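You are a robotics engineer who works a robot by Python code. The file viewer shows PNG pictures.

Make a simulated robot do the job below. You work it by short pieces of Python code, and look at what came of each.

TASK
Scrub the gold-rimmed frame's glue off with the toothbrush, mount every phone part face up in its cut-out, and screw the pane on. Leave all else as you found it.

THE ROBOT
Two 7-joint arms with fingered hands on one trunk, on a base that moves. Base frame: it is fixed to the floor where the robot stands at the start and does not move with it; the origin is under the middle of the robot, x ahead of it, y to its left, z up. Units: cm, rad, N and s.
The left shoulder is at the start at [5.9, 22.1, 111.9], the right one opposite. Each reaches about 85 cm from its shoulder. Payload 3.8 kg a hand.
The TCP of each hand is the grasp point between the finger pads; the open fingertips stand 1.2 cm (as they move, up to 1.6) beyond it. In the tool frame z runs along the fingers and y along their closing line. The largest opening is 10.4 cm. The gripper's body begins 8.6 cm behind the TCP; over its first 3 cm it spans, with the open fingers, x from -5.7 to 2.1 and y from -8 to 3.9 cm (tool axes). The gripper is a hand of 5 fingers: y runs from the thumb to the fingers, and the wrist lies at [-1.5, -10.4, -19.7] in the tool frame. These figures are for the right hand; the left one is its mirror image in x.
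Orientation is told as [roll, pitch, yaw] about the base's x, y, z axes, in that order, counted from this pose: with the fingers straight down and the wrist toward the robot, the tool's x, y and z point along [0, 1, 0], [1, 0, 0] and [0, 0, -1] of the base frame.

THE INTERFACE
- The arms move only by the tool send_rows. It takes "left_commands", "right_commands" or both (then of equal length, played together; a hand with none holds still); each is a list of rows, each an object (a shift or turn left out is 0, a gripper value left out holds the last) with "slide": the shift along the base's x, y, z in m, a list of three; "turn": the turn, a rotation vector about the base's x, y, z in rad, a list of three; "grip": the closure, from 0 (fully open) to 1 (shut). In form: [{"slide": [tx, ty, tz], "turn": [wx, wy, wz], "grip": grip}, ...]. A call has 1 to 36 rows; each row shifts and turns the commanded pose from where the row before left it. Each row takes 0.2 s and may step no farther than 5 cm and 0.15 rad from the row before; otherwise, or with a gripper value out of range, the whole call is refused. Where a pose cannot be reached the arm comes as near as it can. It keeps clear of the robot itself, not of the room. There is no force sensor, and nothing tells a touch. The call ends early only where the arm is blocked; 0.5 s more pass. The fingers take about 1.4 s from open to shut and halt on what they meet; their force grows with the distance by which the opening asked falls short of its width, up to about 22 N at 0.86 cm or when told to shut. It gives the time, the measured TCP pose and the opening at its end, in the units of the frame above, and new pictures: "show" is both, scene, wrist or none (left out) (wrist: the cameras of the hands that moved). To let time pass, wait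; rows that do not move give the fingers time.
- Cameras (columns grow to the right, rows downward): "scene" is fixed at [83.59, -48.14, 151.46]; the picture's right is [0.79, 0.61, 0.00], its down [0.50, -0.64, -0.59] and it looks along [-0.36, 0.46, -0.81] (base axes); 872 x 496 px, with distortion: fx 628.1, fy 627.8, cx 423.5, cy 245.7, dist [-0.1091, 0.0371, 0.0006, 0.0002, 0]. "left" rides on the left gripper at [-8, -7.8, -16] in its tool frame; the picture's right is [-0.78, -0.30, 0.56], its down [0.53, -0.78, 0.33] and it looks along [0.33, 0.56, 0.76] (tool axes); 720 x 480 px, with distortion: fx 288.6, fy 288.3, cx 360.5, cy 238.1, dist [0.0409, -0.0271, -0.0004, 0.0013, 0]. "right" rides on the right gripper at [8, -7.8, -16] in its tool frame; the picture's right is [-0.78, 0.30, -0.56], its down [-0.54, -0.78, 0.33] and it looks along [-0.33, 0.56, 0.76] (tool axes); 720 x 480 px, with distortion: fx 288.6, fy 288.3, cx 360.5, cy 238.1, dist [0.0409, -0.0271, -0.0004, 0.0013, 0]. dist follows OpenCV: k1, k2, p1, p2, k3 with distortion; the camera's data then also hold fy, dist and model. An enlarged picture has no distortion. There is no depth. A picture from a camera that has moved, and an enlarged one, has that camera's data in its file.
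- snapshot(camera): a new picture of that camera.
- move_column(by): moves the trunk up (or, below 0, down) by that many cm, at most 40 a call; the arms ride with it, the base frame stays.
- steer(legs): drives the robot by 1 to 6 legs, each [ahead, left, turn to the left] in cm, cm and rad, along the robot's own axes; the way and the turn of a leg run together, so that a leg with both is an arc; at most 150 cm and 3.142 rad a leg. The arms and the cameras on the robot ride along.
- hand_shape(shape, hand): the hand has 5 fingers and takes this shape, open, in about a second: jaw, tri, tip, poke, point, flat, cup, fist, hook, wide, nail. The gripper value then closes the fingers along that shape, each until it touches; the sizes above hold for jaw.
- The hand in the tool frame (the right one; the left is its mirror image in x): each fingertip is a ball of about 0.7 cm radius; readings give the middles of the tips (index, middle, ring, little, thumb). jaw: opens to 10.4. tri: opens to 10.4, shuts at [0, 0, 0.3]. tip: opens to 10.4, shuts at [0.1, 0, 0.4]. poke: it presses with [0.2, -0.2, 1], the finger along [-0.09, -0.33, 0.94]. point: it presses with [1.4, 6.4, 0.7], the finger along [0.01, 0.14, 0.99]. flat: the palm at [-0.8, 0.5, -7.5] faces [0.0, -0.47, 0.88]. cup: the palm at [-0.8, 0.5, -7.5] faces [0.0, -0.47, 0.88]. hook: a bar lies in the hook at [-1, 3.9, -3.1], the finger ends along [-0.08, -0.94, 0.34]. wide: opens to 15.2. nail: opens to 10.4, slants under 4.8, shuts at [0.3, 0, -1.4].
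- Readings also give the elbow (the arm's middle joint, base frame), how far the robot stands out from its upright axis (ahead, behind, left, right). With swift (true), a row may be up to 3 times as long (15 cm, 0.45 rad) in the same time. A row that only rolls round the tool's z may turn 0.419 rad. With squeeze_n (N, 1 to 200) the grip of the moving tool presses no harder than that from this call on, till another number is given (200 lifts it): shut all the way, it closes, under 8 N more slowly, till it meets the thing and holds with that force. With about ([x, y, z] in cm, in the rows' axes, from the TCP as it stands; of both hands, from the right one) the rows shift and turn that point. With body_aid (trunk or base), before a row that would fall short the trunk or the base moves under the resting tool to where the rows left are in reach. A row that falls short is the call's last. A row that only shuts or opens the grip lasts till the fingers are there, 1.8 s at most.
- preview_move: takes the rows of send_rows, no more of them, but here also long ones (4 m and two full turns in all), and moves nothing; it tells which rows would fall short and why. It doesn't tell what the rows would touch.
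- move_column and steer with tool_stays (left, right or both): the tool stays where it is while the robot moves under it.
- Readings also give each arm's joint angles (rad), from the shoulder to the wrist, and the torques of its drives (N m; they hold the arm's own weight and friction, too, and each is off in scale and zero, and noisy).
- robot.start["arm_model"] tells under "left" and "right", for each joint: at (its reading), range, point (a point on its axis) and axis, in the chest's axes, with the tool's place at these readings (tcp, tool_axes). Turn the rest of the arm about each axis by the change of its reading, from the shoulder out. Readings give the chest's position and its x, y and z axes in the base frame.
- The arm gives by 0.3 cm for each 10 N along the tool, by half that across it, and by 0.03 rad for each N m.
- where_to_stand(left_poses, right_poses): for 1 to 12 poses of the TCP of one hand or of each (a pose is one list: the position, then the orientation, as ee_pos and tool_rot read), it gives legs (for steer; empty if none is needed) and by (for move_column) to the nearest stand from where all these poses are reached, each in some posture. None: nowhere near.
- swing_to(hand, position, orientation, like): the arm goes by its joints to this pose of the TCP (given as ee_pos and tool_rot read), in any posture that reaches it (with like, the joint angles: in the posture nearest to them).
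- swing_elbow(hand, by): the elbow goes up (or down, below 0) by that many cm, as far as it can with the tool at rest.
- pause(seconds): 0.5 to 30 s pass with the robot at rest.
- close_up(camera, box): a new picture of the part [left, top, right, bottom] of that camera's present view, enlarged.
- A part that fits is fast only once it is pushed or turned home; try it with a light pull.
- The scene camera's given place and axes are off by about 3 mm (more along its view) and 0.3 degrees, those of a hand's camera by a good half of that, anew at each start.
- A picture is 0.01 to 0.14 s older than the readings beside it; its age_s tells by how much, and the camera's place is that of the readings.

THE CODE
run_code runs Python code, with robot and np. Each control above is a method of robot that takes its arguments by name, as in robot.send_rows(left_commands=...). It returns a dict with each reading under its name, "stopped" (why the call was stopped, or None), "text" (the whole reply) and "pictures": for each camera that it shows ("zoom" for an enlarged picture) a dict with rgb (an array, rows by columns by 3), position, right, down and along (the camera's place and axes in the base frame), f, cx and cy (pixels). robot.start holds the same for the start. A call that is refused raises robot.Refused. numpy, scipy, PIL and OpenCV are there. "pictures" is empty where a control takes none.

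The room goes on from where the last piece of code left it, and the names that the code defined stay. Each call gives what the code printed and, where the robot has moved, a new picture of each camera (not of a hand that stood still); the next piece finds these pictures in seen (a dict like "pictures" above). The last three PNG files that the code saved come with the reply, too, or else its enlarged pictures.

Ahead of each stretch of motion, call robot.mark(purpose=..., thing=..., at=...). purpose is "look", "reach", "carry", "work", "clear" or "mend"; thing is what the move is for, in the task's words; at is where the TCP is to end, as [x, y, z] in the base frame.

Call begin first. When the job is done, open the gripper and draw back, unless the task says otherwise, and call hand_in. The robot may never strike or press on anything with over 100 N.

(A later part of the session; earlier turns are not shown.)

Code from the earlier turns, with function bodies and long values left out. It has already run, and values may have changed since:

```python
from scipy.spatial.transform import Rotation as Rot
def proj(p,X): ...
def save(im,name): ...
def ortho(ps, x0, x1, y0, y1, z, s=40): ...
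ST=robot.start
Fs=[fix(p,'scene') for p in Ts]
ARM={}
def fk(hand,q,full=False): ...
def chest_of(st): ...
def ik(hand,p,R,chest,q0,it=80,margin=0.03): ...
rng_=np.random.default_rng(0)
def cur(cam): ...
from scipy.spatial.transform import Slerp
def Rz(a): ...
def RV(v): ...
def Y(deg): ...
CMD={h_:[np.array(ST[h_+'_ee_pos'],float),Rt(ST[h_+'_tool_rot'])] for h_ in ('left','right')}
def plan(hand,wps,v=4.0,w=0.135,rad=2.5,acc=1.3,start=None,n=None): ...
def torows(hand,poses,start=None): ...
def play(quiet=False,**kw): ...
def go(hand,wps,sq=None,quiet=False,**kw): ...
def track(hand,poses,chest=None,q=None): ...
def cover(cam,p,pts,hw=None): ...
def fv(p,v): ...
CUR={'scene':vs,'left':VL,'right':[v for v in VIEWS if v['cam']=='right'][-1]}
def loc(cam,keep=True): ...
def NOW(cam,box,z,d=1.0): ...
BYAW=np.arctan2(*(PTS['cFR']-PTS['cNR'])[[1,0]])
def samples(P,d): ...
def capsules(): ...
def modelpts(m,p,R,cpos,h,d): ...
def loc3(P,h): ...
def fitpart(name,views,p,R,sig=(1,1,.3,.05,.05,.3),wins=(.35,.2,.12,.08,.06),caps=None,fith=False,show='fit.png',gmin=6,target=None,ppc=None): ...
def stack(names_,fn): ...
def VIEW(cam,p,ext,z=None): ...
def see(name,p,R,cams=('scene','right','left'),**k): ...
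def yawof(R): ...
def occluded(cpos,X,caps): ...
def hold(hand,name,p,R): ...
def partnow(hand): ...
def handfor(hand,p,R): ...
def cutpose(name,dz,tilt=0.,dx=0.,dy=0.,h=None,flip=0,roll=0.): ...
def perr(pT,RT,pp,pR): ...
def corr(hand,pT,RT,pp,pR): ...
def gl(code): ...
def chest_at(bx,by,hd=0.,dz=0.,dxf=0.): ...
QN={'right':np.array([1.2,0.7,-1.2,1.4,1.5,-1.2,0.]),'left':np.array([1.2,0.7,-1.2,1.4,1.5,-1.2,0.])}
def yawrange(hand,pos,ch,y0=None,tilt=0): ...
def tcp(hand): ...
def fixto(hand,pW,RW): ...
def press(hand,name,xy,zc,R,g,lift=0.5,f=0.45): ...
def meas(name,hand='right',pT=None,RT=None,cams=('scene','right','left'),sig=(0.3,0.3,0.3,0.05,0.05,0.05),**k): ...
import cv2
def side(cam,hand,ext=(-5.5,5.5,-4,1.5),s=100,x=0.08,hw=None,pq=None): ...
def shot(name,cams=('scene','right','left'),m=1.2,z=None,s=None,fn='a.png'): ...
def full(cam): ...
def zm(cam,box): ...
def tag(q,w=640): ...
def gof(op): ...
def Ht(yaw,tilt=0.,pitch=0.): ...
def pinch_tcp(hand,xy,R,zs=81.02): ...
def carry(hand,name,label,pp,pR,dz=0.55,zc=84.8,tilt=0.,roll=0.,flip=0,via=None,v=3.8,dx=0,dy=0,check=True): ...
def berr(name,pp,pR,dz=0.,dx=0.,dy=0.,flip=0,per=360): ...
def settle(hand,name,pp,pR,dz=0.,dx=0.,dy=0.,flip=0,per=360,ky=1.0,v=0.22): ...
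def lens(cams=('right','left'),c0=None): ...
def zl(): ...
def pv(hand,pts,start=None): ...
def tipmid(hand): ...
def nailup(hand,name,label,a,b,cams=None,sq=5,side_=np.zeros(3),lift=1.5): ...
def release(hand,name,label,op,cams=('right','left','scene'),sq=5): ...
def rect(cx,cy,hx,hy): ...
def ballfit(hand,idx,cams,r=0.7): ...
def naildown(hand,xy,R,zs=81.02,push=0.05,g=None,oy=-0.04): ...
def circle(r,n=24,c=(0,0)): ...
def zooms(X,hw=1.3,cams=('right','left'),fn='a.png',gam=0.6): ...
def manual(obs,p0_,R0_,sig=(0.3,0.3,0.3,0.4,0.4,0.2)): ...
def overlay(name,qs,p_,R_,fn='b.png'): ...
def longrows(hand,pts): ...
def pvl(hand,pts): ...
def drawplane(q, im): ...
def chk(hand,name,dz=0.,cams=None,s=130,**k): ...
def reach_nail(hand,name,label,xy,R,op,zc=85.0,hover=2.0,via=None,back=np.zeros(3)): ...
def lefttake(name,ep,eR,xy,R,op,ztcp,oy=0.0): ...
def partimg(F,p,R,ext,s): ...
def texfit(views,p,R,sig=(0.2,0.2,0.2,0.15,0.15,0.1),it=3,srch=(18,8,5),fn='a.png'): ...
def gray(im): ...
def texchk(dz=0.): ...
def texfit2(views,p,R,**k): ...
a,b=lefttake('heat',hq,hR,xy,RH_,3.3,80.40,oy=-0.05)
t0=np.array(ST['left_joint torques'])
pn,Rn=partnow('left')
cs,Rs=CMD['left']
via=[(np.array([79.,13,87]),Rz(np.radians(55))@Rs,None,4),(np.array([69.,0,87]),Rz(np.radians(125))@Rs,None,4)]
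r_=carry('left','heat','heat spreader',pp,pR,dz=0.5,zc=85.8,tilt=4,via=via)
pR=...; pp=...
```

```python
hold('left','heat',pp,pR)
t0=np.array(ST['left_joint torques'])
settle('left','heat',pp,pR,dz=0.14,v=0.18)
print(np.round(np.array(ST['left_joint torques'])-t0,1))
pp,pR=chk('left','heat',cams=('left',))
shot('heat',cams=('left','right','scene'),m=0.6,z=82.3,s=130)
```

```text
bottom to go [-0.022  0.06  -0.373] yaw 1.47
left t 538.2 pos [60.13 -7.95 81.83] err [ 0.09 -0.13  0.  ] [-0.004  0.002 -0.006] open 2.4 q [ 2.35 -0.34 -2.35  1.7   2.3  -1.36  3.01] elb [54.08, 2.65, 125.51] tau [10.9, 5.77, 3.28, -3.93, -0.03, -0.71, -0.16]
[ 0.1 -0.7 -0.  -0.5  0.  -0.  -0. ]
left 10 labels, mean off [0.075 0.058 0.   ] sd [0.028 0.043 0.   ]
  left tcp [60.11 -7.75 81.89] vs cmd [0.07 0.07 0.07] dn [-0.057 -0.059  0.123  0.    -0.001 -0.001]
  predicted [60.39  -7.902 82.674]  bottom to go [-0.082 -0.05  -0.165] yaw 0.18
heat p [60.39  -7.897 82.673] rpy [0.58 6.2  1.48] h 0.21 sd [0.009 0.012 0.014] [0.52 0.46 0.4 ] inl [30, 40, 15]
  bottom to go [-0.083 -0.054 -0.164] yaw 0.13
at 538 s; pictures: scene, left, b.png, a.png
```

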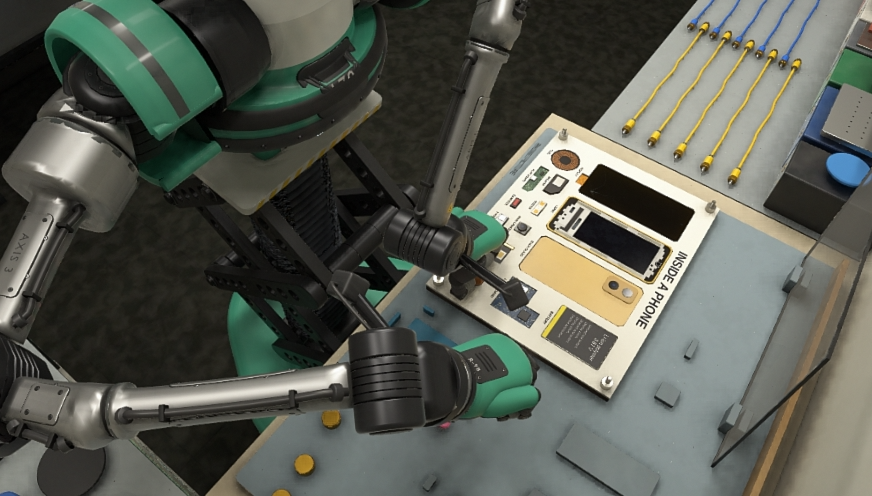

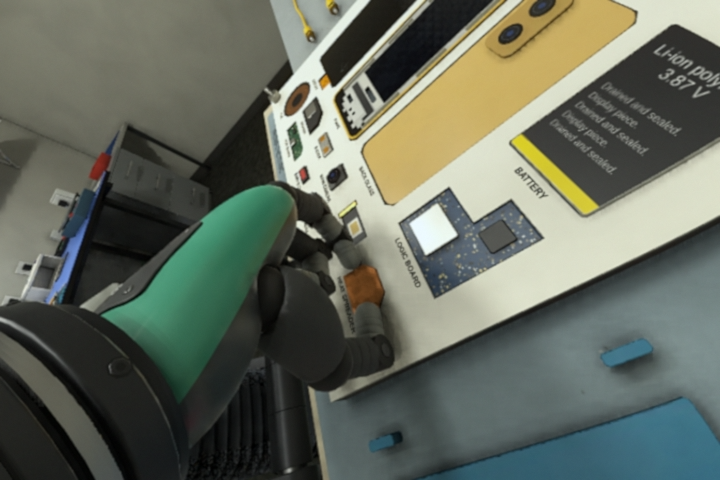

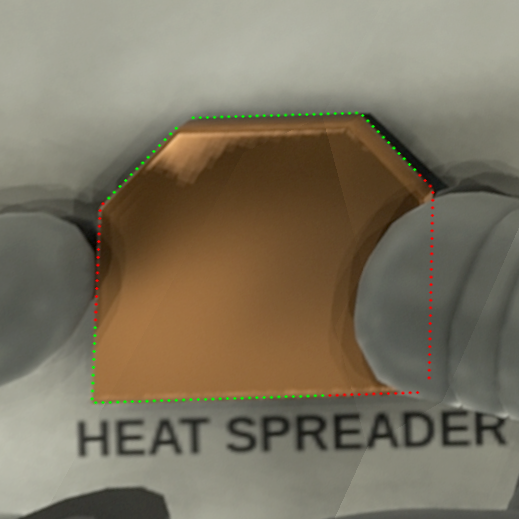

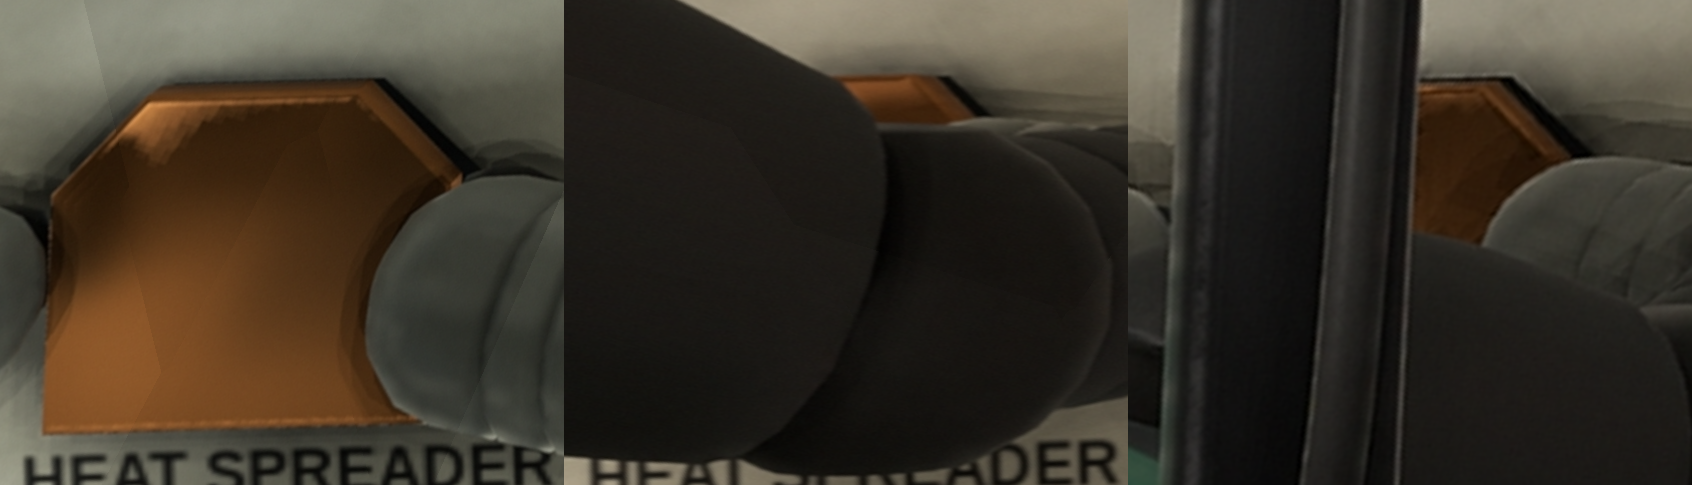

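```python
cs,Rs=CMD['left']; t0=np.array(ST['left_joint torques'])
go('left',[(cs+np.array([-0.07,-0.05,-0.05]),Rs,None,0.1),(cs+np.array([-0.07,-0.05,-0.18]),Rs,None,0.12)],rad=0.03)
print(np.round(np.array(ST['left_joint torques'])-t0,1))
hold('left','heat',pp,pR) if False else None
pp,pR=chk('left','heat',cams=('left',))
shot('heat',cams=('left','right','scene'),m=0.6,z=82.3,s=130)
```

```text
left t 539.2 pos [59.96 -7.9  81.68] err [-0.01 -0.03  0.03] [-0.004  0.002 -0.006] open 2.4 q [ 2.37 -0.35 -2.35  1.7   2.32 -1.35  3.01] elb [53.95, 2.6, 125.62] tau [10.19, 6.35, 2.74, -3.44, 0.13, -1.13, -0.17]
[-0.7  0.6 -0.5  0.5  0.2 -0.4 -0. ]
left 10 labels, mean off [0.028 0.013 0.   ] sd [0.006 0.019 0.   ]
  left tcp [59.96 -7.76 81.72] vs cmd [-0.01  0.12  0.07] dn [-0.023 -0.04   0.024  0.    -0.001 -0.001]
  predicted [60.241 -7.905 82.502]  bottom to go [ 0.067 -0.047  0.007] yaw 0.22
heat p [60.235 -7.902 82.499] rpy [0.59 5.23 1.12] h 0.21 sd [0.009 0.011 0.014] [0.5  0.44 0.38] inl [18, 31, 10, 31]
  bottom to go [ 0.069 -0.05   0.01 ] yaw 0.5
at 539 s; pictures: scene, b.png, a.png
```

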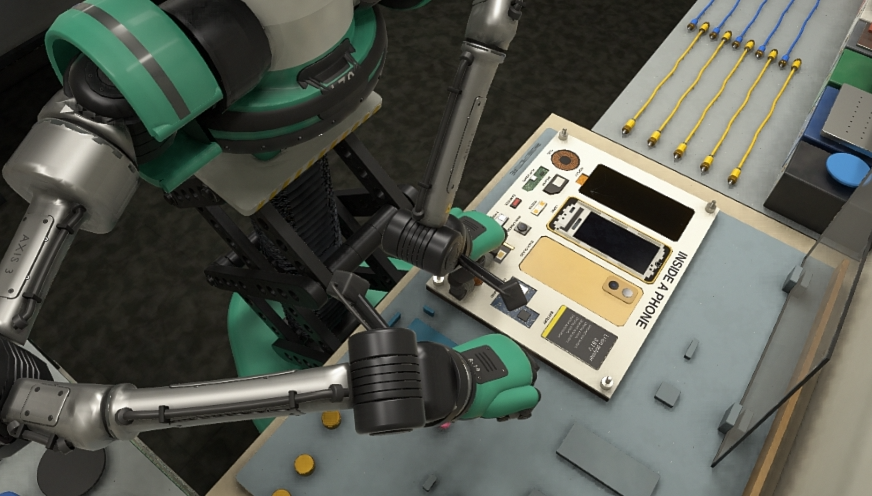

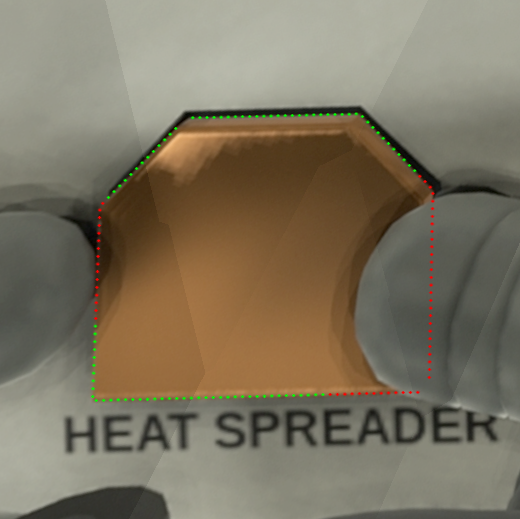

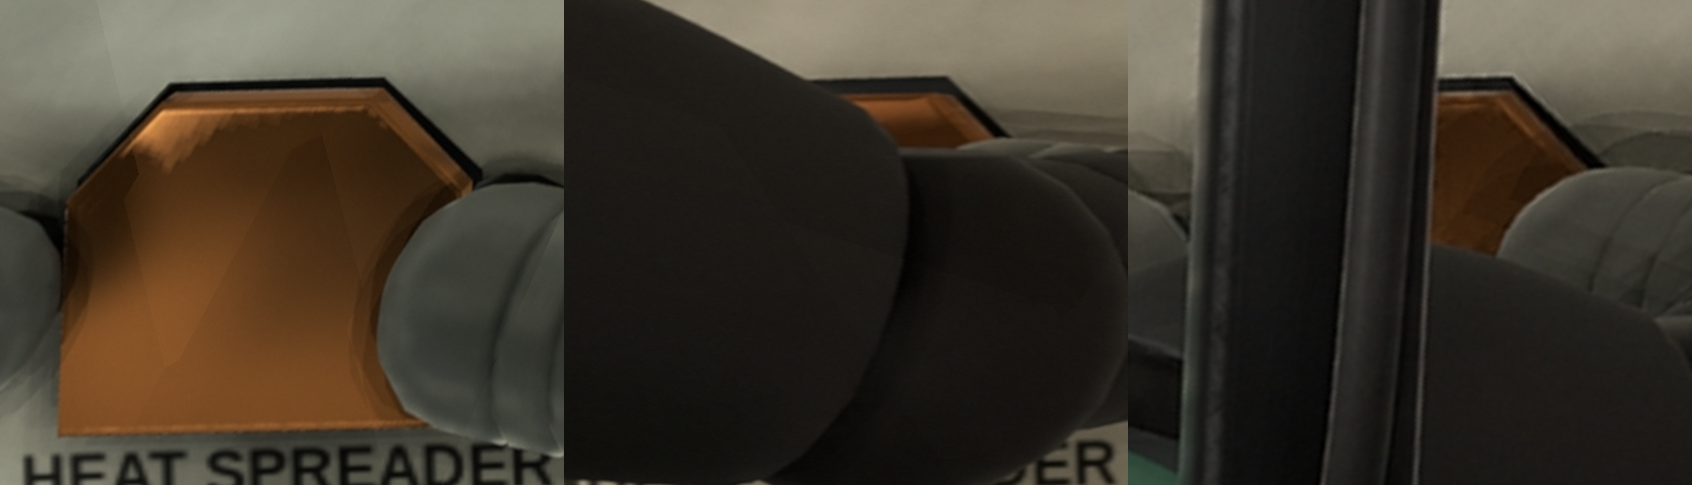

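```python
cs,Rs=CMD['left']; t0=np.array(ST['left_joint torques'])
go('left',[(cs+np.array([0.09,-0.03,0.0]),Rs,None,0.1)])
print(np.round(np.array(ST['left_joint torques'])-t0,1))
pp,pR=chk('left','heat',cams=('left',))
shot('heat',cams=('left','right','scene'),m=0.6,z=82.3,s=130)
```

```text
left t 539.9 pos [59.98 -7.91 81.73] err [-0.08 -0.01  0.08] [-0.004  0.002 -0.006] open 2.4 q [ 2.37 -0.35 -2.35  1.7   2.32 -1.35  3.  ] elb [53.95, 2.6, 125.62] tau [11.16, 6.68, 3.38, -3.51, 0.05, -0.75, -0.16]
[ 1.   0.3  0.6 -0.1 -0.1  0.4  0. ]
left 10 labels, mean off [0.034 0.024 0.   ] sd [0.006 0.016 0.   ]
  left tcp [59.98 -7.76 81.78] vs cmd [-0.08  0.14  0.14] dn [-0.024 -0.038  0.021  0.    -0.001 -0.001]
  predicted [60.26  -7.912 82.563]  bottom to go [ 0.047 -0.04  -0.055] yaw 0.2
heat p [60.261 -7.903 82.565] rpy [0.55 6.26 1.43] h 0.21 sd [0.009 0.012 0.015] [0.51 0.46 0.4 ] inl [19, 28, 10, 25]
  bottom to go [ 0.046 -0.049 -0.056] yaw 0.19
at 540 s; pictures: scene, b.png, a.png
```

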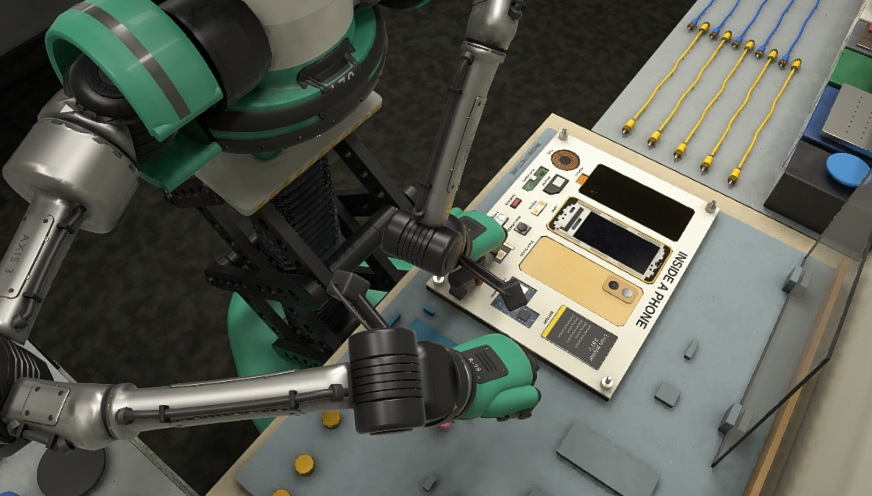

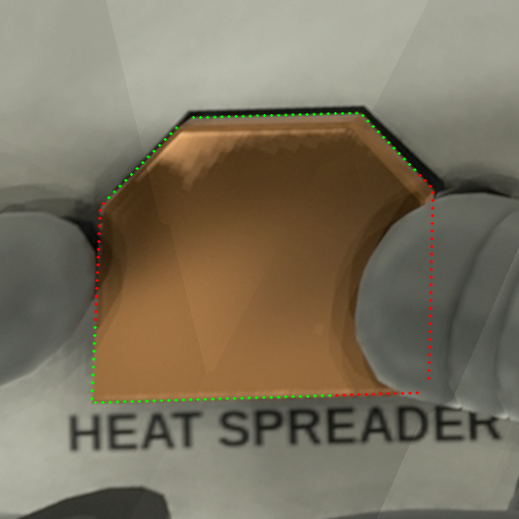

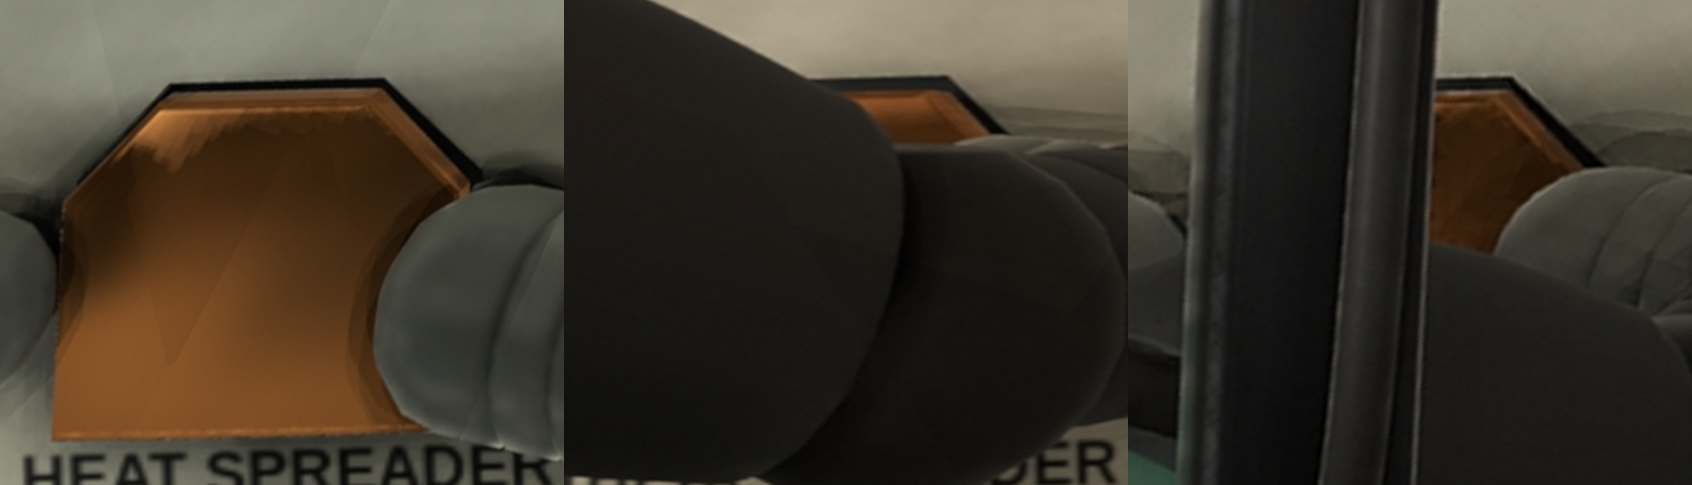

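```python
cs,Rs=CMD['left']
go('left',[(cs+np.array([0.04,-0.05,-0.05]),Rs,None,0.1)])
pp,pR=chk('left','heat',cams=('left',))
e_,da_,_=berr('heat',pp,pR,0.)
if abs(e_[0])<0.05 and abs(e_[1])<0.05:
    release('left','heat','heat spreader',2.95,cams=('left','right','scene'))
else: shot('heat',cams=('left','right','scene'),m=0.6,z=82.3,s=130)
```

```text
left t 540.5 pos [60.08 -7.95 81.73] err [-0.02  0.    0.13] [-0.004  0.002 -0.006] open 2.44 q [ 2.36 -0.36 -2.36  1.7   2.32 -1.35  3.  ] elb [53.93, 2.24, 125.33] tau [11.18, 6.56, 3.47, -3.35, 0.1, -0.58, -0.19]
left 10 labels, mean off [ 0.08  -0.052  0.   ] sd [0.016 0.01  0.   ]
  left tcp [60.07 -7.86 81.71] vs cmd [-0.03  0.09  0.11] dn [-0.041 -0.028  0.092  0.    -0.001 -0.001]
  predicted [60.345 -8.009 82.491]  bottom to go [-0.038  0.057  0.018] yaw 0.19
heat p [60.312 -7.944 82.494] rpy [-0.05  3.84  1.73] h 0.21 sd [0.009 0.013 0.015] [0.52 0.42 0.41] inl [20, 29, 10, 31]
  bottom to go [-0.013 -0.005  0.016] yaw -0.11
  bottom to go [-0.013 -0.005  0.016] yaw -0.11
left t 541.6 pos [60.1  -7.97 81.72] err [-0.   -0.02  0.12] [-0.004  0.002 -0.006] open 2.98 q [ 2.36 -0.36 -2.36  1.7   2.32 -1.35  3.  ] elb [53.93, 2.24, 125.33] tau [10.58, 5.73, 3.11, -3.71, 0.09, -0.7, -0.16]
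tips [[-0.29, 2.18, -1.48], [0.84, -0.29, -5.72], [2.44, -0.5, -6.4], [3.68, -0.59, -6.97], [-0.2, -2.32, -1.49]]
left 11 labels, mean off [ 0.078 -0.048  0.   ] sd [0.015 0.012 0.   ]
  left tcp [60.09 -7.87 81.68] vs cmd [-0.01  0.08  0.09] dn [-0.035 -0.028  0.102  0.    -0.001 -0.001]
at 542 s; pictures: scene, left, b.png, a.png
```

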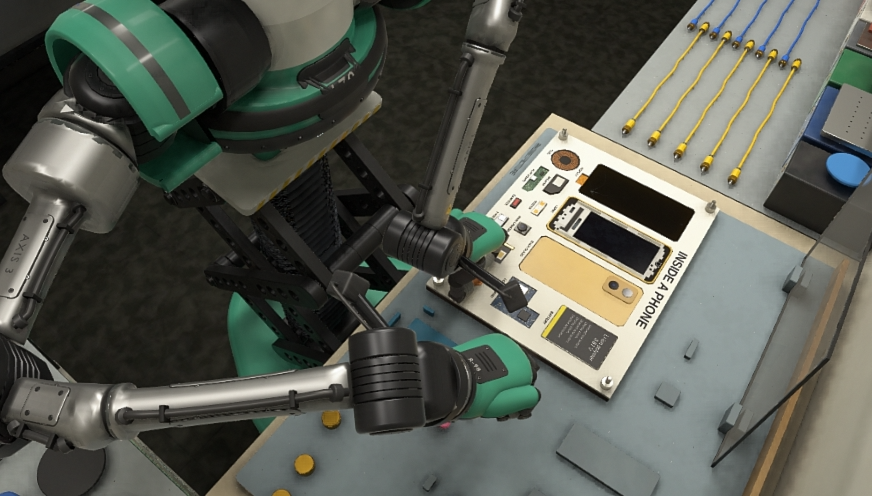

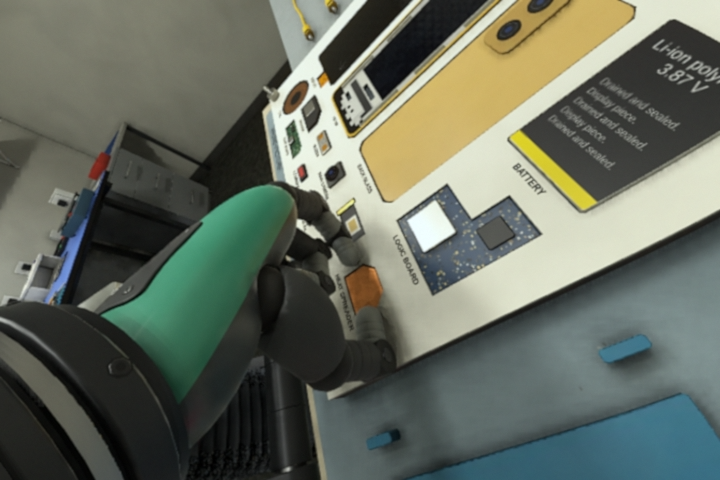

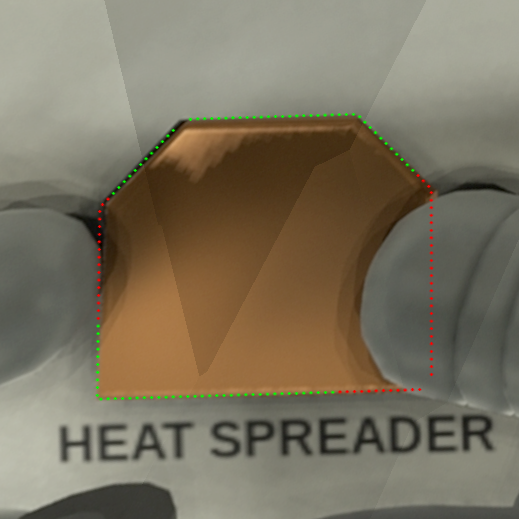

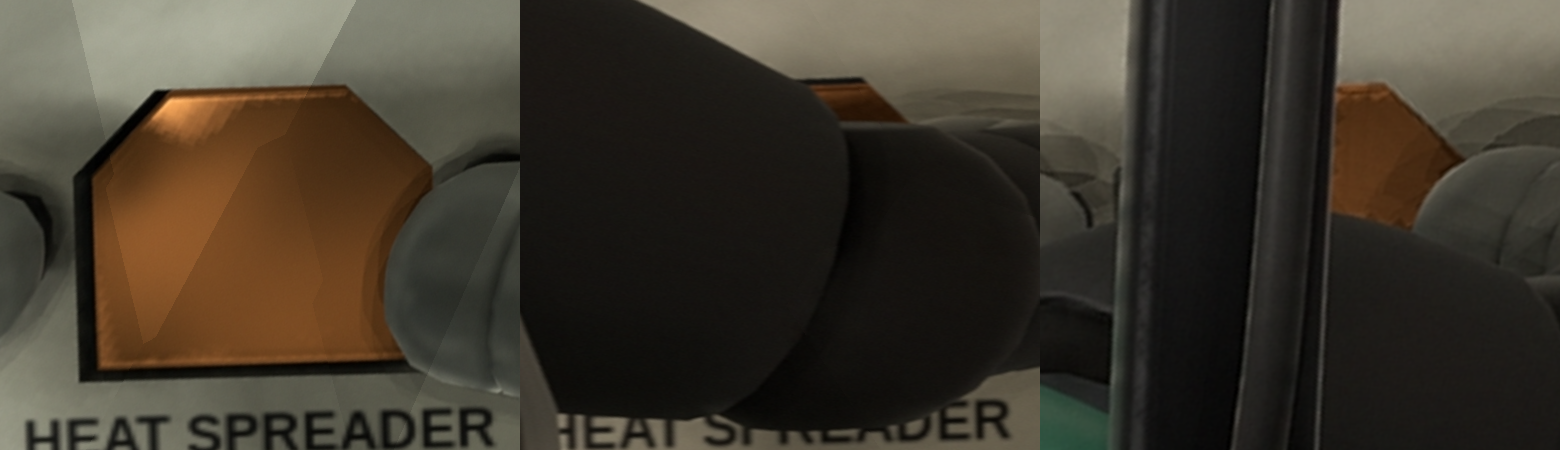

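```python
PN0=np.array([96.15,-11.93,81.05]); 
def planeimg(F,o,eu,ev,ru,rv,s):
    us=np.arange(ru[0],ru[1],1/s); vs_=np.arange(rv[0],rv[1],1/s)
    UU,VV_=np.meshgrid(us,vs_[::-1]); W=(o+UU[...,None]*eu+VV_[...,None]*ev).reshape(-1,3)
    best=np.full(len(W),-1e9); out=np.zeros((len(W),3),np.float32)
    for q in F:
        uv=proj(q,W); h_,w_=q['rgb'].shape[:2]
        mg=np.minimum(np.minimum(uv[:,0],w_-1-uv[:,0]),np.minimum(uv[:,1],h_-1-uv[:,1])); mg[(W-q['position'])@q['along']<0]=-1
        im=cv2.remap(q['rgb'].astype(np.float32),uv[:,0].reshape(UU.shape).astype(np.float32),uv[:,1].reshape(UU.shape).astype(np.float32),cv2.INTER_LINEAR).reshape(-1,3)
        k=(mg>best)&(mg>0); out[k]=im[k]; best[k]=mg[k]
    return np.clip(255*(out.reshape(*UU.shape,3)/255.)**0.7,0,255).astype(np.uint8)
eu=np.array([-np.sin(BYAW),np.cos(BYAW),0]); ew=np.array([95.42,-11.87,107.97])-PN0; ew/=np.linalg.norm(ew)
rows=[]
for cam in ('right','scene'):
    row=[]
    for (u,w) in ((35,26),(1,26),(35,1),(1,1)):
        X=PN0+u*eu+w*ew
        try:
            pts=np.array([X+a*eu+b*ew for a in (-2.2,2.2) for b in (-2.2,2.2)])
            F=[fv(q,CUR[cam]) for q in cover(cam,cur(cam),pts)]
            row.append(planeimg(F,X,-eu,ew,(-2.2,2.2),(-2.2,2.2),85))
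        except Exception as e: print(cam,u,w,e); row.append(np.zeros((374,374,3),np.uint8))
    rows.append(np.hstack([r[:374,:374] for r in row]))
save(np.vstack(rows),'a.png')
```

```text
at 542 s; pictures: a.png
```

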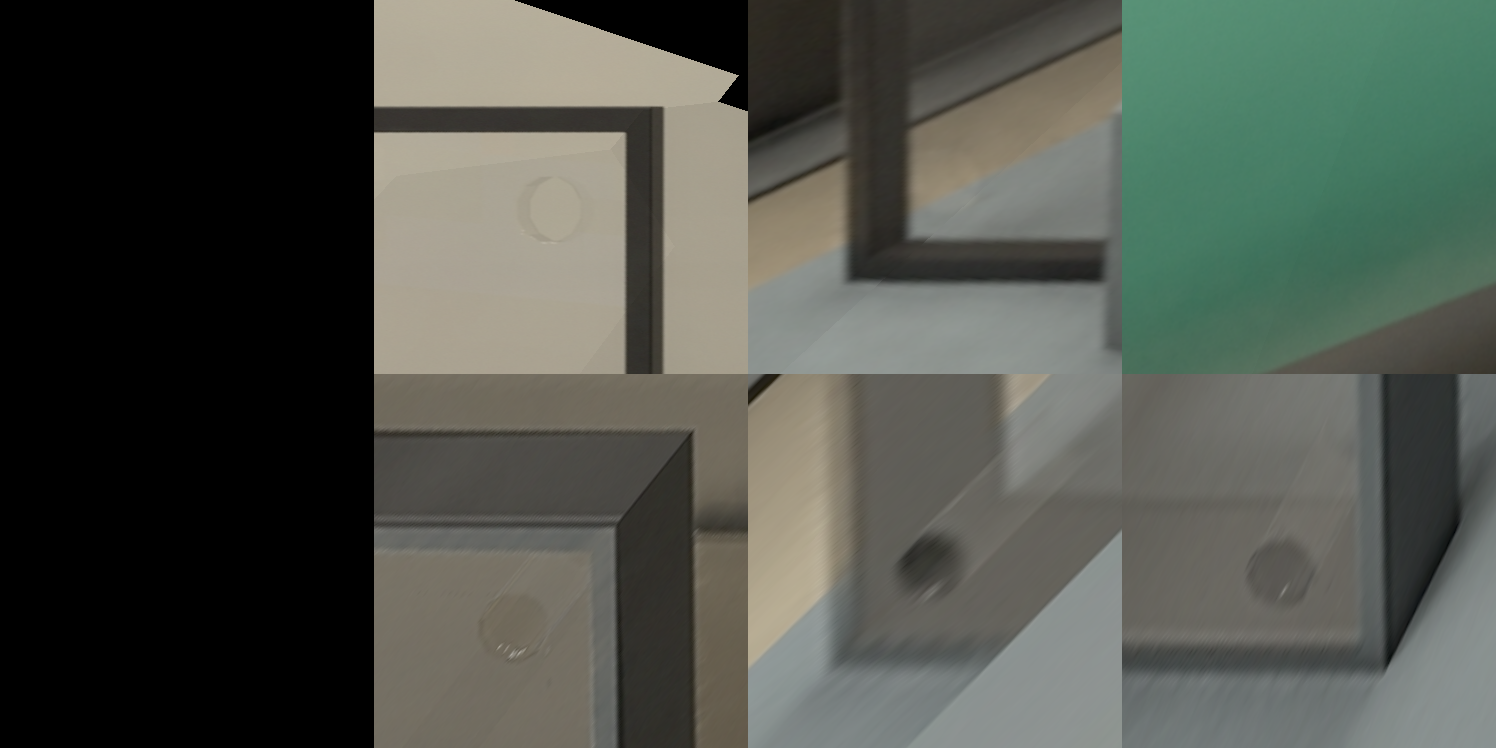

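```python
PC0=np.array([95.33,6.04,94.53]); PR0=Rz(BYAW)@RV([0,np.radians(-91.8),0])
BC=np.array([68.72,5.28,83.33]); PRF=Rz(BYAW)
TAU=np.radians(33)
def handrel(hand,ax,d=1.3,tau=None,phi=0.):
    t=TAU if tau is None else tau; s=1 if hand=='right' else -1
    x=np.array([s,0,0.]); z=np.array([0,s*np.cos(t),-np.sin(t)]); y=np.cross(z,x)
    Q=Rz(np.radians(-s*phi))@np.c_[x,y,z]
    return np.array([ax,-s*(18-d),0])-Q@np.array([0,0,0.35]),Q
def handpose(hand,pc,pr,rel): return pc+pr@rel[0],pr@rel[1]
def PRt(a): return Rz(BYAW)@RV([0,np.radians(-a),0])
PSEQ=[(PC0,PR0),(PC0+PR0[:,0]*4,PR0),(np.array([88,5.8,100.]),PRt(75)),(np.array([77,5.5,97.]),PRt(35)),(BC+[0,0,5],PRF),(BC,PRF)]
def dense(seq,n=6):
    out=[]
    for (a,A),(b,B) in zip(seq[:-1],seq[1:]):
        sl=Slerp([0,1],Rot.from_matrix([A,B]))
        out+=[(a+(b-a)*t,sl(t).as_matrix()) for t in np.arange(n)/n]
    return out+[seq[-1]]
print(QN)
for st in [(22,4),(24,4),(19,5)]:
    ch=chest_at(st[0],st[1])
    for hand,ax in (('right',-2.5),('left',3.5)):
        rel=handrel(hand,ax); ps=[handpose(hand,c,R,rel) for c,R in dense(PSEQ)]
        q0,e=ik(hand,ps[0][0],ps[0][1],ch,QN[hand])
        tr=track(hand,ps,ch,q0)
        print(st,hand,'max e %.4f'%max(t[1] for t in tr))
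        for k in (0,12,18,30): print('     ',np.round(tr[k][0],2))
```

```text
{'right': array([ 1.2,  0.7, -1.2,  1.4,  1.5, -1.2,  0. ]), 'left': array([ 1.2,  0.7, -1.2,  1.4,  1.5, -1.2,  0. ])}
(22, 4) right max e 0.3099
      [ 0.75  0.46 -0.51  1.26  2.05 -0.1   0.15]
      [ 1.94  1.03 -2.12  1.83  2.83  0.39  0.53]
      [ 2.56  1.1  -2.53  2.11  1.52 -0.57  2.4 ]
      [ 2.31  0.98 -2.52  1.98  2.03 -0.82  2.15]
(22, 4) left max e 0.2766
      [ 1.08  0.87 -1.09  1.47  2.18  0.23  0.56]
      [ 2.4   0.96 -2.54  1.87  2.83  0.38  0.78]
      [ 2.61  1.06 -2.51  1.97  1.72 -0.62  2.26]
      [ 2.26  0.93 -2.49  1.79  2.15 -0.85  2.05]
(24, 4) right max e 0.3361
      [ 0.71  0.55 -0.57  1.37  2.04 -0.03  0.23]
      [ 1.97  1.07 -2.15  1.91  2.83  0.43  0.51]
      [ 2.59  1.17 -2.53  2.19  1.46 -0.62  2.44]
      [ 2.34  1.04 -2.54  2.06  1.96 -0.82  2.2 ]
(24, 4) left max e 0.3053
      [ 1.1   0.95 -1.16  1.57  2.21  0.29  0.57]
      [ 2.42  1.03 -2.54  1.94  2.83  0.4   0.72]
      [ 2.65  1.13 -2.53  2.05  1.65 -0.65  2.31]
      [ 2.3   0.98 -2.52  1.87  2.1  -0.83  2.1 ]
(19, 5) right max e 0.2022
      [ 0.84  0.37 -0.44  1.06  2.14 -0.21 -0.04]
      [ 1.86  0.98 -2.02  1.69  2.83  0.31  0.51]
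      [ 2.54  1.02 -2.54  1.99  1.67 -0.52  2.27]
      [ 2.28  0.93 -2.5   1.85  2.13 -0.84  2.04]
(19, 5) left max e 0.2343
      [ 1.09  0.75 -1.02  1.31  2.11  0.16  0.56]
      [ 2.34  0.86 -2.49  1.75  2.83  0.36  0.84]
      [ 2.55  0.93 -2.5   1.85  1.83 -0.56  2.21]
      [ 2.2   0.83 -2.44  1.66  2.23 -0.86  2.  ]
at 542 s; pictures: none, as the robot has not moved
```

```python
def elbow_of(hand,q,ch):
    pp_,RR,P,A=fk(hand,q,True); return ch[0]+ch[1]@P[3]
def swivel_family(hand,p,R,ch,n=60):
    out=[]
    m=ARM[hand]
    for k in range(n):
        q,e=ik(hand,p,R,ch,rng_.uniform(m['rng'][:,0],m['rng'][:,1]))
        if e<2e-3: out.append(q)
    return out
ch=chest_at(22,4)
for hand,ax in (('right',-2.5),('left',3.5)):
    rel=handrel(hand,ax)
    for k in (0,2,3,5):
        p_,R_=handpose(hand,*PSEQ[k],rel)
        S=swivel_family(hand,p_,R_,ch,40); S.sort(key=lambda q:elbow_of(hand,q,ch)[2])
        print(hand,k,len(S))
        for q in S[::max(1,len(S)//7)]: print('    ',np.round(q,2),np.round(elbow_of(hand,q,ch)))
```

```text
right 0 23
     [ 0.65  0.07  0.04  1.26 -1.8   0.46 -2.83] [ 44. -20.  87.]
     [ 0.7  -0.16  0.34  1.26  1.13 -0.66  0.18] [ 45. -14.  88.]
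     [ 0.78  0.5  -0.59  1.26 -0.7   0.07  2.97] [ 45. -31.  92.]
     [ 0.78  0.51 -0.59  1.26 -0.66  0.06  2.92] [ 45. -31.  92.]
     [ 0.82  0.56 -0.69  1.26 -2.75 -0.05 -1.19] [ 45. -32.  93.]
     [ 0.91  0.63 -0.87  1.26 -1.9  -0.13 -1.9 ] [ 46. -33.  95.]
     [ 1.3   0.75 -1.53  1.26  1.75  0.41  1.17] [ 49. -36. 102.]
     [ 1.84 -0.35  2.5   1.26 -0.06 -1.23 -0.88] [ 56. -10. 112.]
right 2 27
     [ 0.51  0.04  0.1   1.83 -2.54  0.97 -1.98] [ 40. -19.  85.]
     [ 0.5   0.15  0.03  1.83  0.63 -0.91  1.26] [ 40. -22.  85.]
     [ 0.64  0.74 -0.45  1.83  0.63 -0.57  1.91] [ 40. -37.  93.]
     [ 1.11  1.04 -1.1   1.83 -2.83  0.39 -0.5 ] [ 42. -42. 103.]
     [ 1.11  1.04 -1.11  1.83 -2.83  0.39 -0.49] [ 42. -42. 103.]
     [ 1.37  1.08 -1.42  1.83  0.12 -0.37  2.96] [ 43. -42. 106.]
     [-1.12  2.14  0.93  1.83 -0.37 -0.41 -2.51] [ 45. -41. 115.]
     [ 2.23  0.87 -2.51  1.83 -0.54 -0.48 -2.16] [ 47. -39. 119.]
     [-0.76  2.46  0.38  1.83 -0.64 -0.59 -1.84] [ 48. -35. 124.]
right 3 21
     [ 0.6  -0.11  0.2   2.11  0.31 -1.97  1.45] [ 42. -15.  86.]
     [ 0.78  1.03 -0.5   2.11  1.15 -1.25  2.2 ] [ 39. -42. 100.]
     [ 1.04  1.18 -0.82  2.11 -1.9   1.09 -0.87] [ 39. -44. 105.]
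     [ 1.25  1.24 -1.06  2.11 -1.86  1.01 -0.84] [ 39. -45. 107.]
     [-0.92  1.91  1.01  2.11 -1.71  0.74 -0.77] [ 39. -45. 116.]
     [-0.33  2.36  0.25  2.11 -1.33  0.26 -0.82] [ 40. -38. 129.]
     [-0.28  2.54  0.14  2.11 -0.79  0.11 -1.25] [ 41. -34. 132.]
right 5 20
     [ 0.47  0.56 -0.19  1.98 -2.1   1.93 -1.03] [ 38. -33.  89.]
     [ 0.65  0.93 -0.54  1.98 -1.8   1.6  -0.9 ] [ 39. -40.  96.]
     [ 0.96  1.11 -0.93  1.98 -1.64  1.39 -0.86] [ 40. -43. 102.]
     [ 1.87  1.16 -1.97  1.98 -1.36  1.05 -0.89] [ 42. -44. 112.]
     [ 2.08  1.1  -2.23  1.98 -1.27  0.96 -0.92] [ 43. -43. 115.]
     [-0.81  2.17  0.6   1.98 -1.1   0.81 -1.  ] [ 44. -41. 120.]
     [-0.74  2.24  0.5   1.98  2.14 -0.74  2.09] [ 45. -40. 122.]
     [-0.7   2.3   0.43  1.98 -0.92  0.7  -1.1 ] [ 45. -39. 123.]
     [-0.67  2.33  0.4   1.98  2.27 -0.67  2.01] [ 45. -38. 124.]
     [-0.59  2.53  0.22  1.98  2.64 -0.55  1.75] [ 47. -34. 127.]
left 0 31
     [ 0.65 -0.01  0.21  1.47 -2.17  0.63 -2.56] [44. 27. 87.]
     [ 0.66  0.47 -0.28  1.47  1.   -0.26  1.14] [43. 39. 90.]
     [ 0.76  0.65 -0.53  1.47  0.53 -0.12  1.84] [43. 43. 93.]
     [ 0.78  0.68 -0.58  1.47 -2.83  0.11 -1.05] [43. 43. 94.]
     [ 0.87  0.76 -0.75  1.47 -0.44 -0.12  2.97] [44. 45. 96.]
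     [ 1.87  0.83 -2.22  1.47 -0.97 -0.63 -1.95] [ 49.  46. 113.]
     [-1.12  2.42  0.65  1.47 -0.9  -0.74 -1.82] [ 51.  44. 116.]
     [-1.04  2.52  0.49  1.47  2.3   0.82  1.41] [ 52.  42. 118.]
left 2 27
     [ 0.62  0.06  0.16  1.87 -2.6   1.1  -1.89] [43. 29. 87.]
     [ 0.6   0.27  0.03  1.87  0.61 -1.    1.43] [42. 34. 87.]
     [ 0.7   0.79 -0.37  1.87 -2.45  0.7  -1.21] [41. 46. 95.]
     [ 0.82  0.94 -0.57  1.87  0.66 -0.61  2.13] [41. 49. 99.]
     [ 1.39  1.16 -1.3   1.87  0.46 -0.43  2.68] [ 42.  52. 108.]
     [ 1.72  1.17 -1.67  1.87 -2.83  0.39 -0.2 ] [ 42.  52. 111.]
     [ 2.07  1.12 -2.09  1.87  0.08 -0.36 -2.97] [ 43.  51. 115.]
     [ 2.2   1.08 -2.25  1.87 -0.03 -0.36 -2.79] [ 43.  51. 117.]
     [-0.52  2.52  0.21  1.87 -0.62 -0.54 -1.69] [ 46.  43. 129.]
left 3 25
     [ 0.82  0.84 -0.33  1.97 -2.06  1.46 -1.04] [42. 47. 97.]
     [ 1.05  1.09 -0.68  1.97 -1.88  1.23 -0.94] [ 41.  51. 104.]
     [ 1.32  1.19 -1.02  1.97  1.35 -1.1   2.24] [ 41.  52. 108.]
     [-1.12  1.91  1.33  1.97 -1.64  0.88 -0.86] [ 40.  53. 115.]
     [ 2.15  1.21 -1.95  1.97  1.53 -0.84  2.28] [ 40.  53. 116.]
     [-0.46  2.14  0.52  1.97 -1.36  0.55 -0.9 ] [ 40.  50. 124.]
     [-0.4   2.21  0.43  1.97  1.87 -0.49  2.21] [ 40.  49. 126.]
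     [-0.26  2.53  0.15  1.97  2.6  -0.24  1.68] [ 41.  43. 132.]
     [-0.26  2.54  0.14  1.97  2.63 -0.24  1.66] [ 41.  43. 133.]
left 5 24
     [ 0.57  0.47 -0.14  1.79  0.93 -1.97  2.02] [41. 39. 89.]
     [ 0.73  0.84 -0.51  1.79  1.29 -1.65  2.18] [41. 47. 96.]
     [ 0.84  0.95 -0.69  1.79  1.4  -1.54  2.2 ] [41. 49. 99.]
     [ 1.35  1.11 -1.35  1.79 -1.49  1.26 -0.93] [ 43.  51. 107.]
     [-1.12  2.09  0.98  1.79 -1.2   0.99 -1.  ] [ 44.  50. 115.]
     [-0.87  2.23  0.63  1.79 -0.97  0.83 -1.1 ] [ 46.  48. 119.]
     [-0.84  2.25  0.58  1.79  2.21 -0.81  2.01] [ 46.  48. 120.]
     [-0.72  2.41  0.37  1.79 -0.66  0.69 -1.29] [ 47.  45. 124.]
at 542 s; pictures: none, as the robot has not moved
```

```python
print({k:ST[k] for k in ST if 'stand' in k or 'robot' in k or 'out' in k})
bx=(-15,65,-50,45)
ims=[np.clip(255*(ortho(Fs,*bx,15.0,s=7)/255.)**0.45,0,255).astype(np.uint8)]
ims.append(np.clip(255*(ortho(NOW('scene',(10,50,-30,30),15.),*bx,15.0,s=7)/255.)**0.45,0,255).astype(np.uint8))
save(np.hstack(ims),'a.png')
st=robot.start['pictures']
save(np.hstack([np.clip(255*(st[c]['rgb']/255.)**0.5,0,255).astype(np.uint8) for c in ('left','right')]),'b.png')
```

```text
{"left joints allow a turn about the tool's z of": [2.793, 0.0], 'robot x, y, heading': [25.19, -7.86, 0.006], 'stands out': [53.5, 38.4, 35.2, 55.5]}
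at 542 s; pictures: a.png, b.png
```

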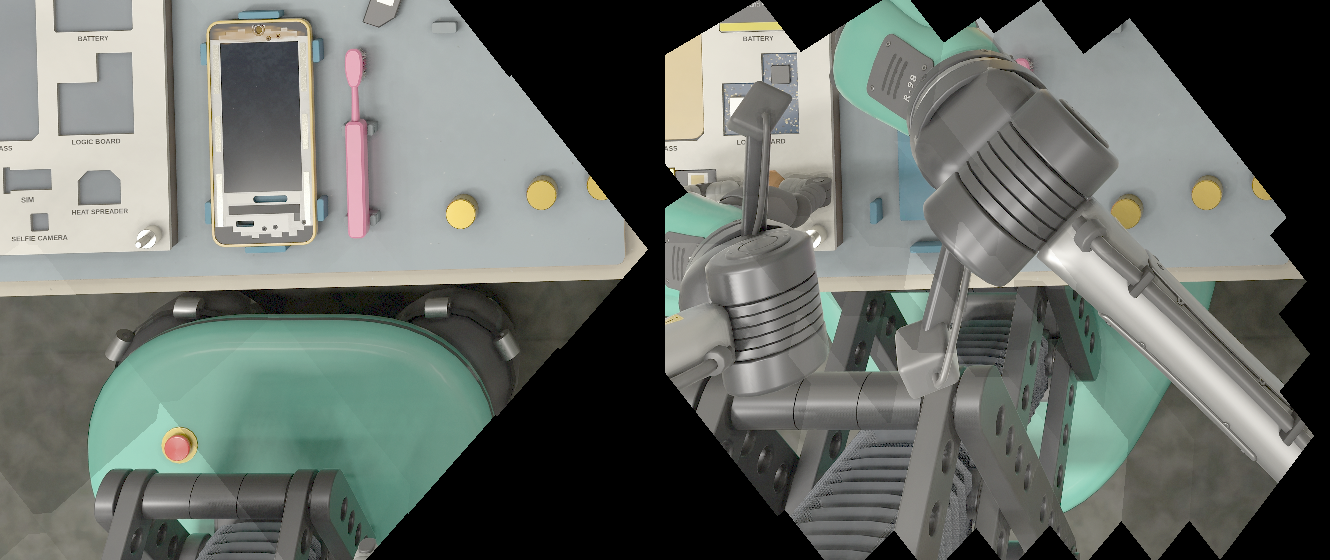

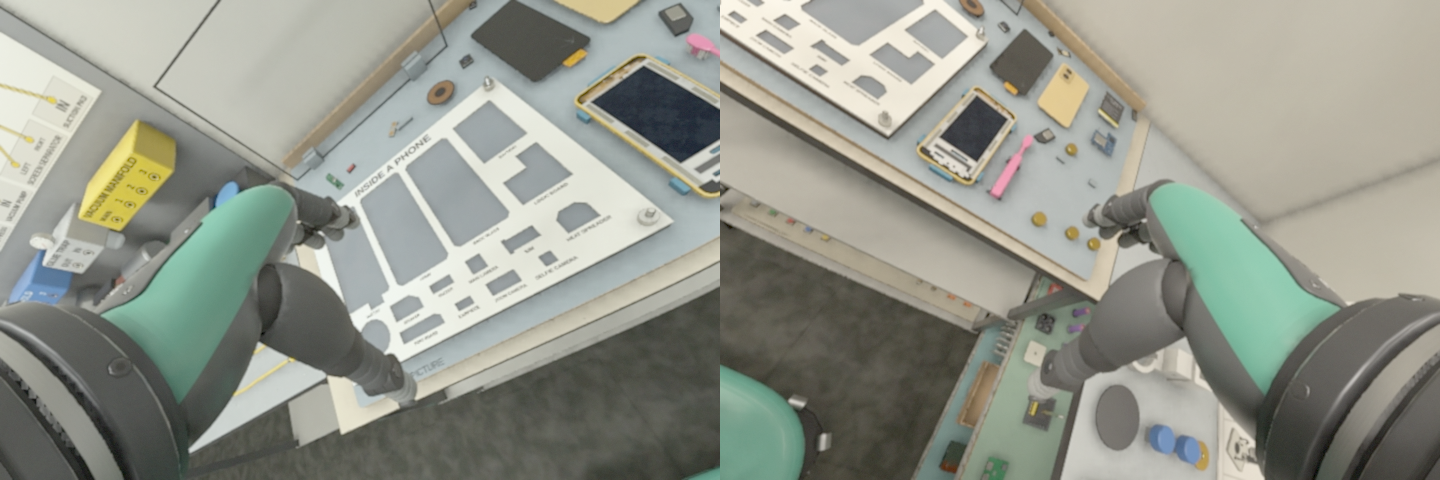

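```python
REL={'right':handrel('right',-1.5,d=1.4,phi=-15),'left':handrel('left',1.5,d=1.4,phi=-15)}
GP={h:handpose(h,PC0,PR0,REL[h]) for h in REL}
for h in GP: print(h,GP[h][0].round(2),GP[h][1].round(2).tolist())
DRV=np.array([-3.2,11.,0])
ch0=chest_of(ST); ch1=(ch0[0]+DRV,ch0[1])
PRE={h:(GP[h][0]-GP[h][1][:,2]*7+np.array([-5.5,0,0.5]),GP[h][1]) for h in GP}
seed={'right':[0.65,0.3,-0.2,1.5,1.0,-0.6,0.9],'left':[0.66,0.4,-0.2,1.6,0.9,-0.6,1.2]}
QG={}
for h in GP:
    q,e=ik(h,PRE[h][0],PRE[h][1],ch1,seed[h]); QG[h]=q; print(h,'pre',PRE[h][0].round(1),q.round(2),round(e,4),elbow_of(h,q,ch1).round(0))
    ps=[GP[h]]+[handpose(h,c,R,REL[h]) for c,R in dense(PSEQ)]
    tr=track(h,ps,ch1,q); print('   max e %.4f'%max(t[1] for t in tr))
    for k in (0,7,13,19,25,31): print('     ',np.round(tr[k][0],2),elbow_of(h,tr[k][0],ch1).round(0))
qs0,e=ik('left',CMD['left'][0]+[0,0,7],CMD['left'][1],ch0,ST['left_joint angles']); print(qs0.round(2),e)
for t in np.linspace(0,1,11):
    q=qs0+(QG['left']-qs0)*t; p_,R_=fk('left',q); p_=ch0[0]+ch0[1]@p_; R_=ch0[1]@R_
    print(round(t,1),p_.round(0),'cam',(p_+R_@[-8,-7.8,-16]).round(0),'elb',elbow_of('left',q,ch0).round(0),'z',R_[:,2].round(1))
```

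```text
right [ 95.66 -10.84  93.1 ] [[-0.04, 0.85, 0.53], [0.26, -0.5, 0.83], [0.97, 0.17, -0.2]]
left [94.61 22.91 96.1 ] [[0.02, 0.82, 0.57], [0.26, 0.55, -0.79], [-0.97, 0.17, -0.2]]
right pre [ 86.5 -16.6  95. ] [ 0.37  0.47 -0.06  1.79  0.97 -0.46  0.88] 0.0001 [ 36. -32.  87.]
   max e 0.0001
      [ 0.7   0.33 -0.28  1.36  0.97 -0.33  0.78] [ 44. -27.  89.]
      [ 0.72  0.3  -0.21  1.44  0.84 -0.45  0.89] [ 45. -27.  89.]
      [ 0.6   0.31 -0.1   1.83  0.6  -0.99  1.25] [ 42. -27.  88.]
      [ 0.7   0.37 -0.09  1.99  0.75 -1.84  1.63] [ 44. -29.  90.]
      [ 0.74  0.65 -0.36  1.86  1.25 -1.98  1.99] [ 43. -36.  93.]
      [ 0.66  0.66 -0.39  1.83  1.19 -1.87  1.92] [ 41. -36.  92.]
left pre [85.1 28.5 98. ] [ 0.32  0.66 -0.03  1.86  0.96 -0.43  1.08] 0.0002 [34. 43. 89.]
   max e 0.0003
      [ 0.68  0.48 -0.29  1.47  0.87 -0.35  1.03] [43. 38. 90.]
      [ 0.71  0.47 -0.24  1.53  0.8  -0.46  1.1 ] [44. 38. 91.]
      [ 0.65  0.52 -0.13  1.85  0.69 -0.97  1.4 ] [42. 40. 90.]
      [ 0.77  0.6  -0.15  1.92  0.95 -1.73  1.72] [44. 42. 93.]
      [ 0.76  0.68 -0.32  1.77  1.24 -1.98  1.92] [43. 43. 94.]
      [ 0.67  0.68 -0.34  1.74  1.19 -1.87  1.86] [41. 43. 93.]
[ 2.5  -0.27 -2.26  1.74  2.37 -1.47  2.96] 0.00029779096305073804
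0.0 [60. -8. 89.] cam [ 69. -16. 104.] elb [ 52.   5. 129.] z [-0.1  0.  -1. ]
0.1 [ 54. -17.  87.] cam [ 65. -23. 102.] elb [ 56.   7. 125.] z [-0.3 -0.2 -0.9]
0.2 [ 49. -25.  90.] cam [ 62. -28. 105.] elb [ 59.   9. 120.] z [-0.5 -0.4 -0.7]
0.3 [ 48. -31.  96.] cam [ 61. -30. 110.] elb [ 60.  12. 115.] z [-0.7 -0.6 -0.4]
0.4 [ 52. -34. 103.] cam [ 65. -27. 116.] elb [ 60.  15. 109.] z [-0.7 -0.7 -0.2]
0.5 [ 59. -33. 109.] cam [ 70. -21. 120.] elb [ 59.  18. 103.] z [-0.6 -0.8  0. ]
0.6 [ 68. -28. 112.] cam [ 75. -12. 120.] elb [56. 21. 98.] z [-0.5 -0.9  0.1]
0.7 [ 77. -19. 111.] cam [ 78.  -1. 118.] elb [52. 24. 94.] z [-0.2 -1.   0.2]
0.8 [ 84.  -8. 107.] cam [ 78.   9. 115.] elb [48. 27. 91.] z [ 0.  -1.   0.1]
0.9 [ 88.   4. 102.] cam [ 76.  17. 111.] elb [42. 30. 90.] z [ 0.3 -0.9  0. ]
1.0 [88. 17. 98.] cam [ 73.  24. 108.] elb [37. 32. 89.] z [ 0.6 -0.8 -0.2]
at 542 s; pictures: none, as the robot has not moved
```

```python
cs,Rs=CMD['left']; cr,Rr_=CMD['right']
PL=PRE['left'][0]-DRV; PRr=PRE['right'][0]-DRV
def slerp(A,B,t): return Slerp([0,1],Rot.from_matrix([A,B]))(t).as_matrix()
Rm=Y(35)
wl=[(cs+[0,0,1.5],Rs,None,1.0),(cs+[1.5,1.5,5.5],Rs,None,2.5),(np.array([70.,2,90]),Rm,0.6,4),(np.array([79.,11,95]),slerp(Rm,PRE['left'][1],0.5),0.6,4),(PL,PRE['left'][1],0.6,4)]
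wr=[(np.array([78.,-28,95]),slerp(Rr_,PRE['right'][1],0.45),0.6,3),(PRr,PRE['right'][1],0.6,3)]
pl_=plan('left',wl,rad=2.5); pr_=plan('right',wr,rad=3,n=len(pl_))
print(len(pl_))
def prev2(pl_,pr_):
    step=int(np.ceil(len(pl_)/36)); a=pl_[::-1][::step][::-1]; b=pr_[::-1][::step][::-1]
    return robot.preview_move(left_commands=torows('left',a),right_commands=torows('right',b))['text'].split('\n')[0]
t=prev2(pl_,pr_); print(t)
if 'fall short' not in t:
    robot.mark(purpose='reach',thing='pane',at=[float(x) for x in GP['left'][0]])
    play(left=pl_,right=pr_)
    pT,RT=cutpose('heat',-0.3)
    a,b=see('heat',pT,RT,cams=('scene',),sig=(0.05,0.05,0.1,0.05,0.05,0.02),wins=(0.1,0.08,0.05),show='b.png')
```

```text
24
every row is in reach
left t 547.2 pos [88.29 17.48 98.  ] err [-0.01  0.01  0.  ] [0.002 0.004 0.001] open 4.24 q [ 0.69  1.23 -0.73  1.86 -0.45 -0.2   3.01] elb [38.65, 41.17, 103.06] tau [10.2, 8.5, 8.57, 1.96, -0.1, -0.22, -0.18]
right t 547.2 pos [ 89.68 -27.65  94.81] err [ 0.02 -0.03 -0.19] [-0.006 -0.002 -0.004] open 4.29 q [ 0.78  1.09 -0.87  1.79  2.54  0.22 -0.07] elb [41.48, -54.34, 100.25] tau [12.98, 3.66, 11.59, 3.02, -0.19, 0.34, -0.03]
heat p [60.3   -7.893 82.246] rpy [-5.64 -0.57  3.6 ] h 0.21 sd [0.021 0.034 0.06 ] [0.36 0.57 0.27] inl [100]
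at 547 s; pictures: scene, right, left, b.png
```

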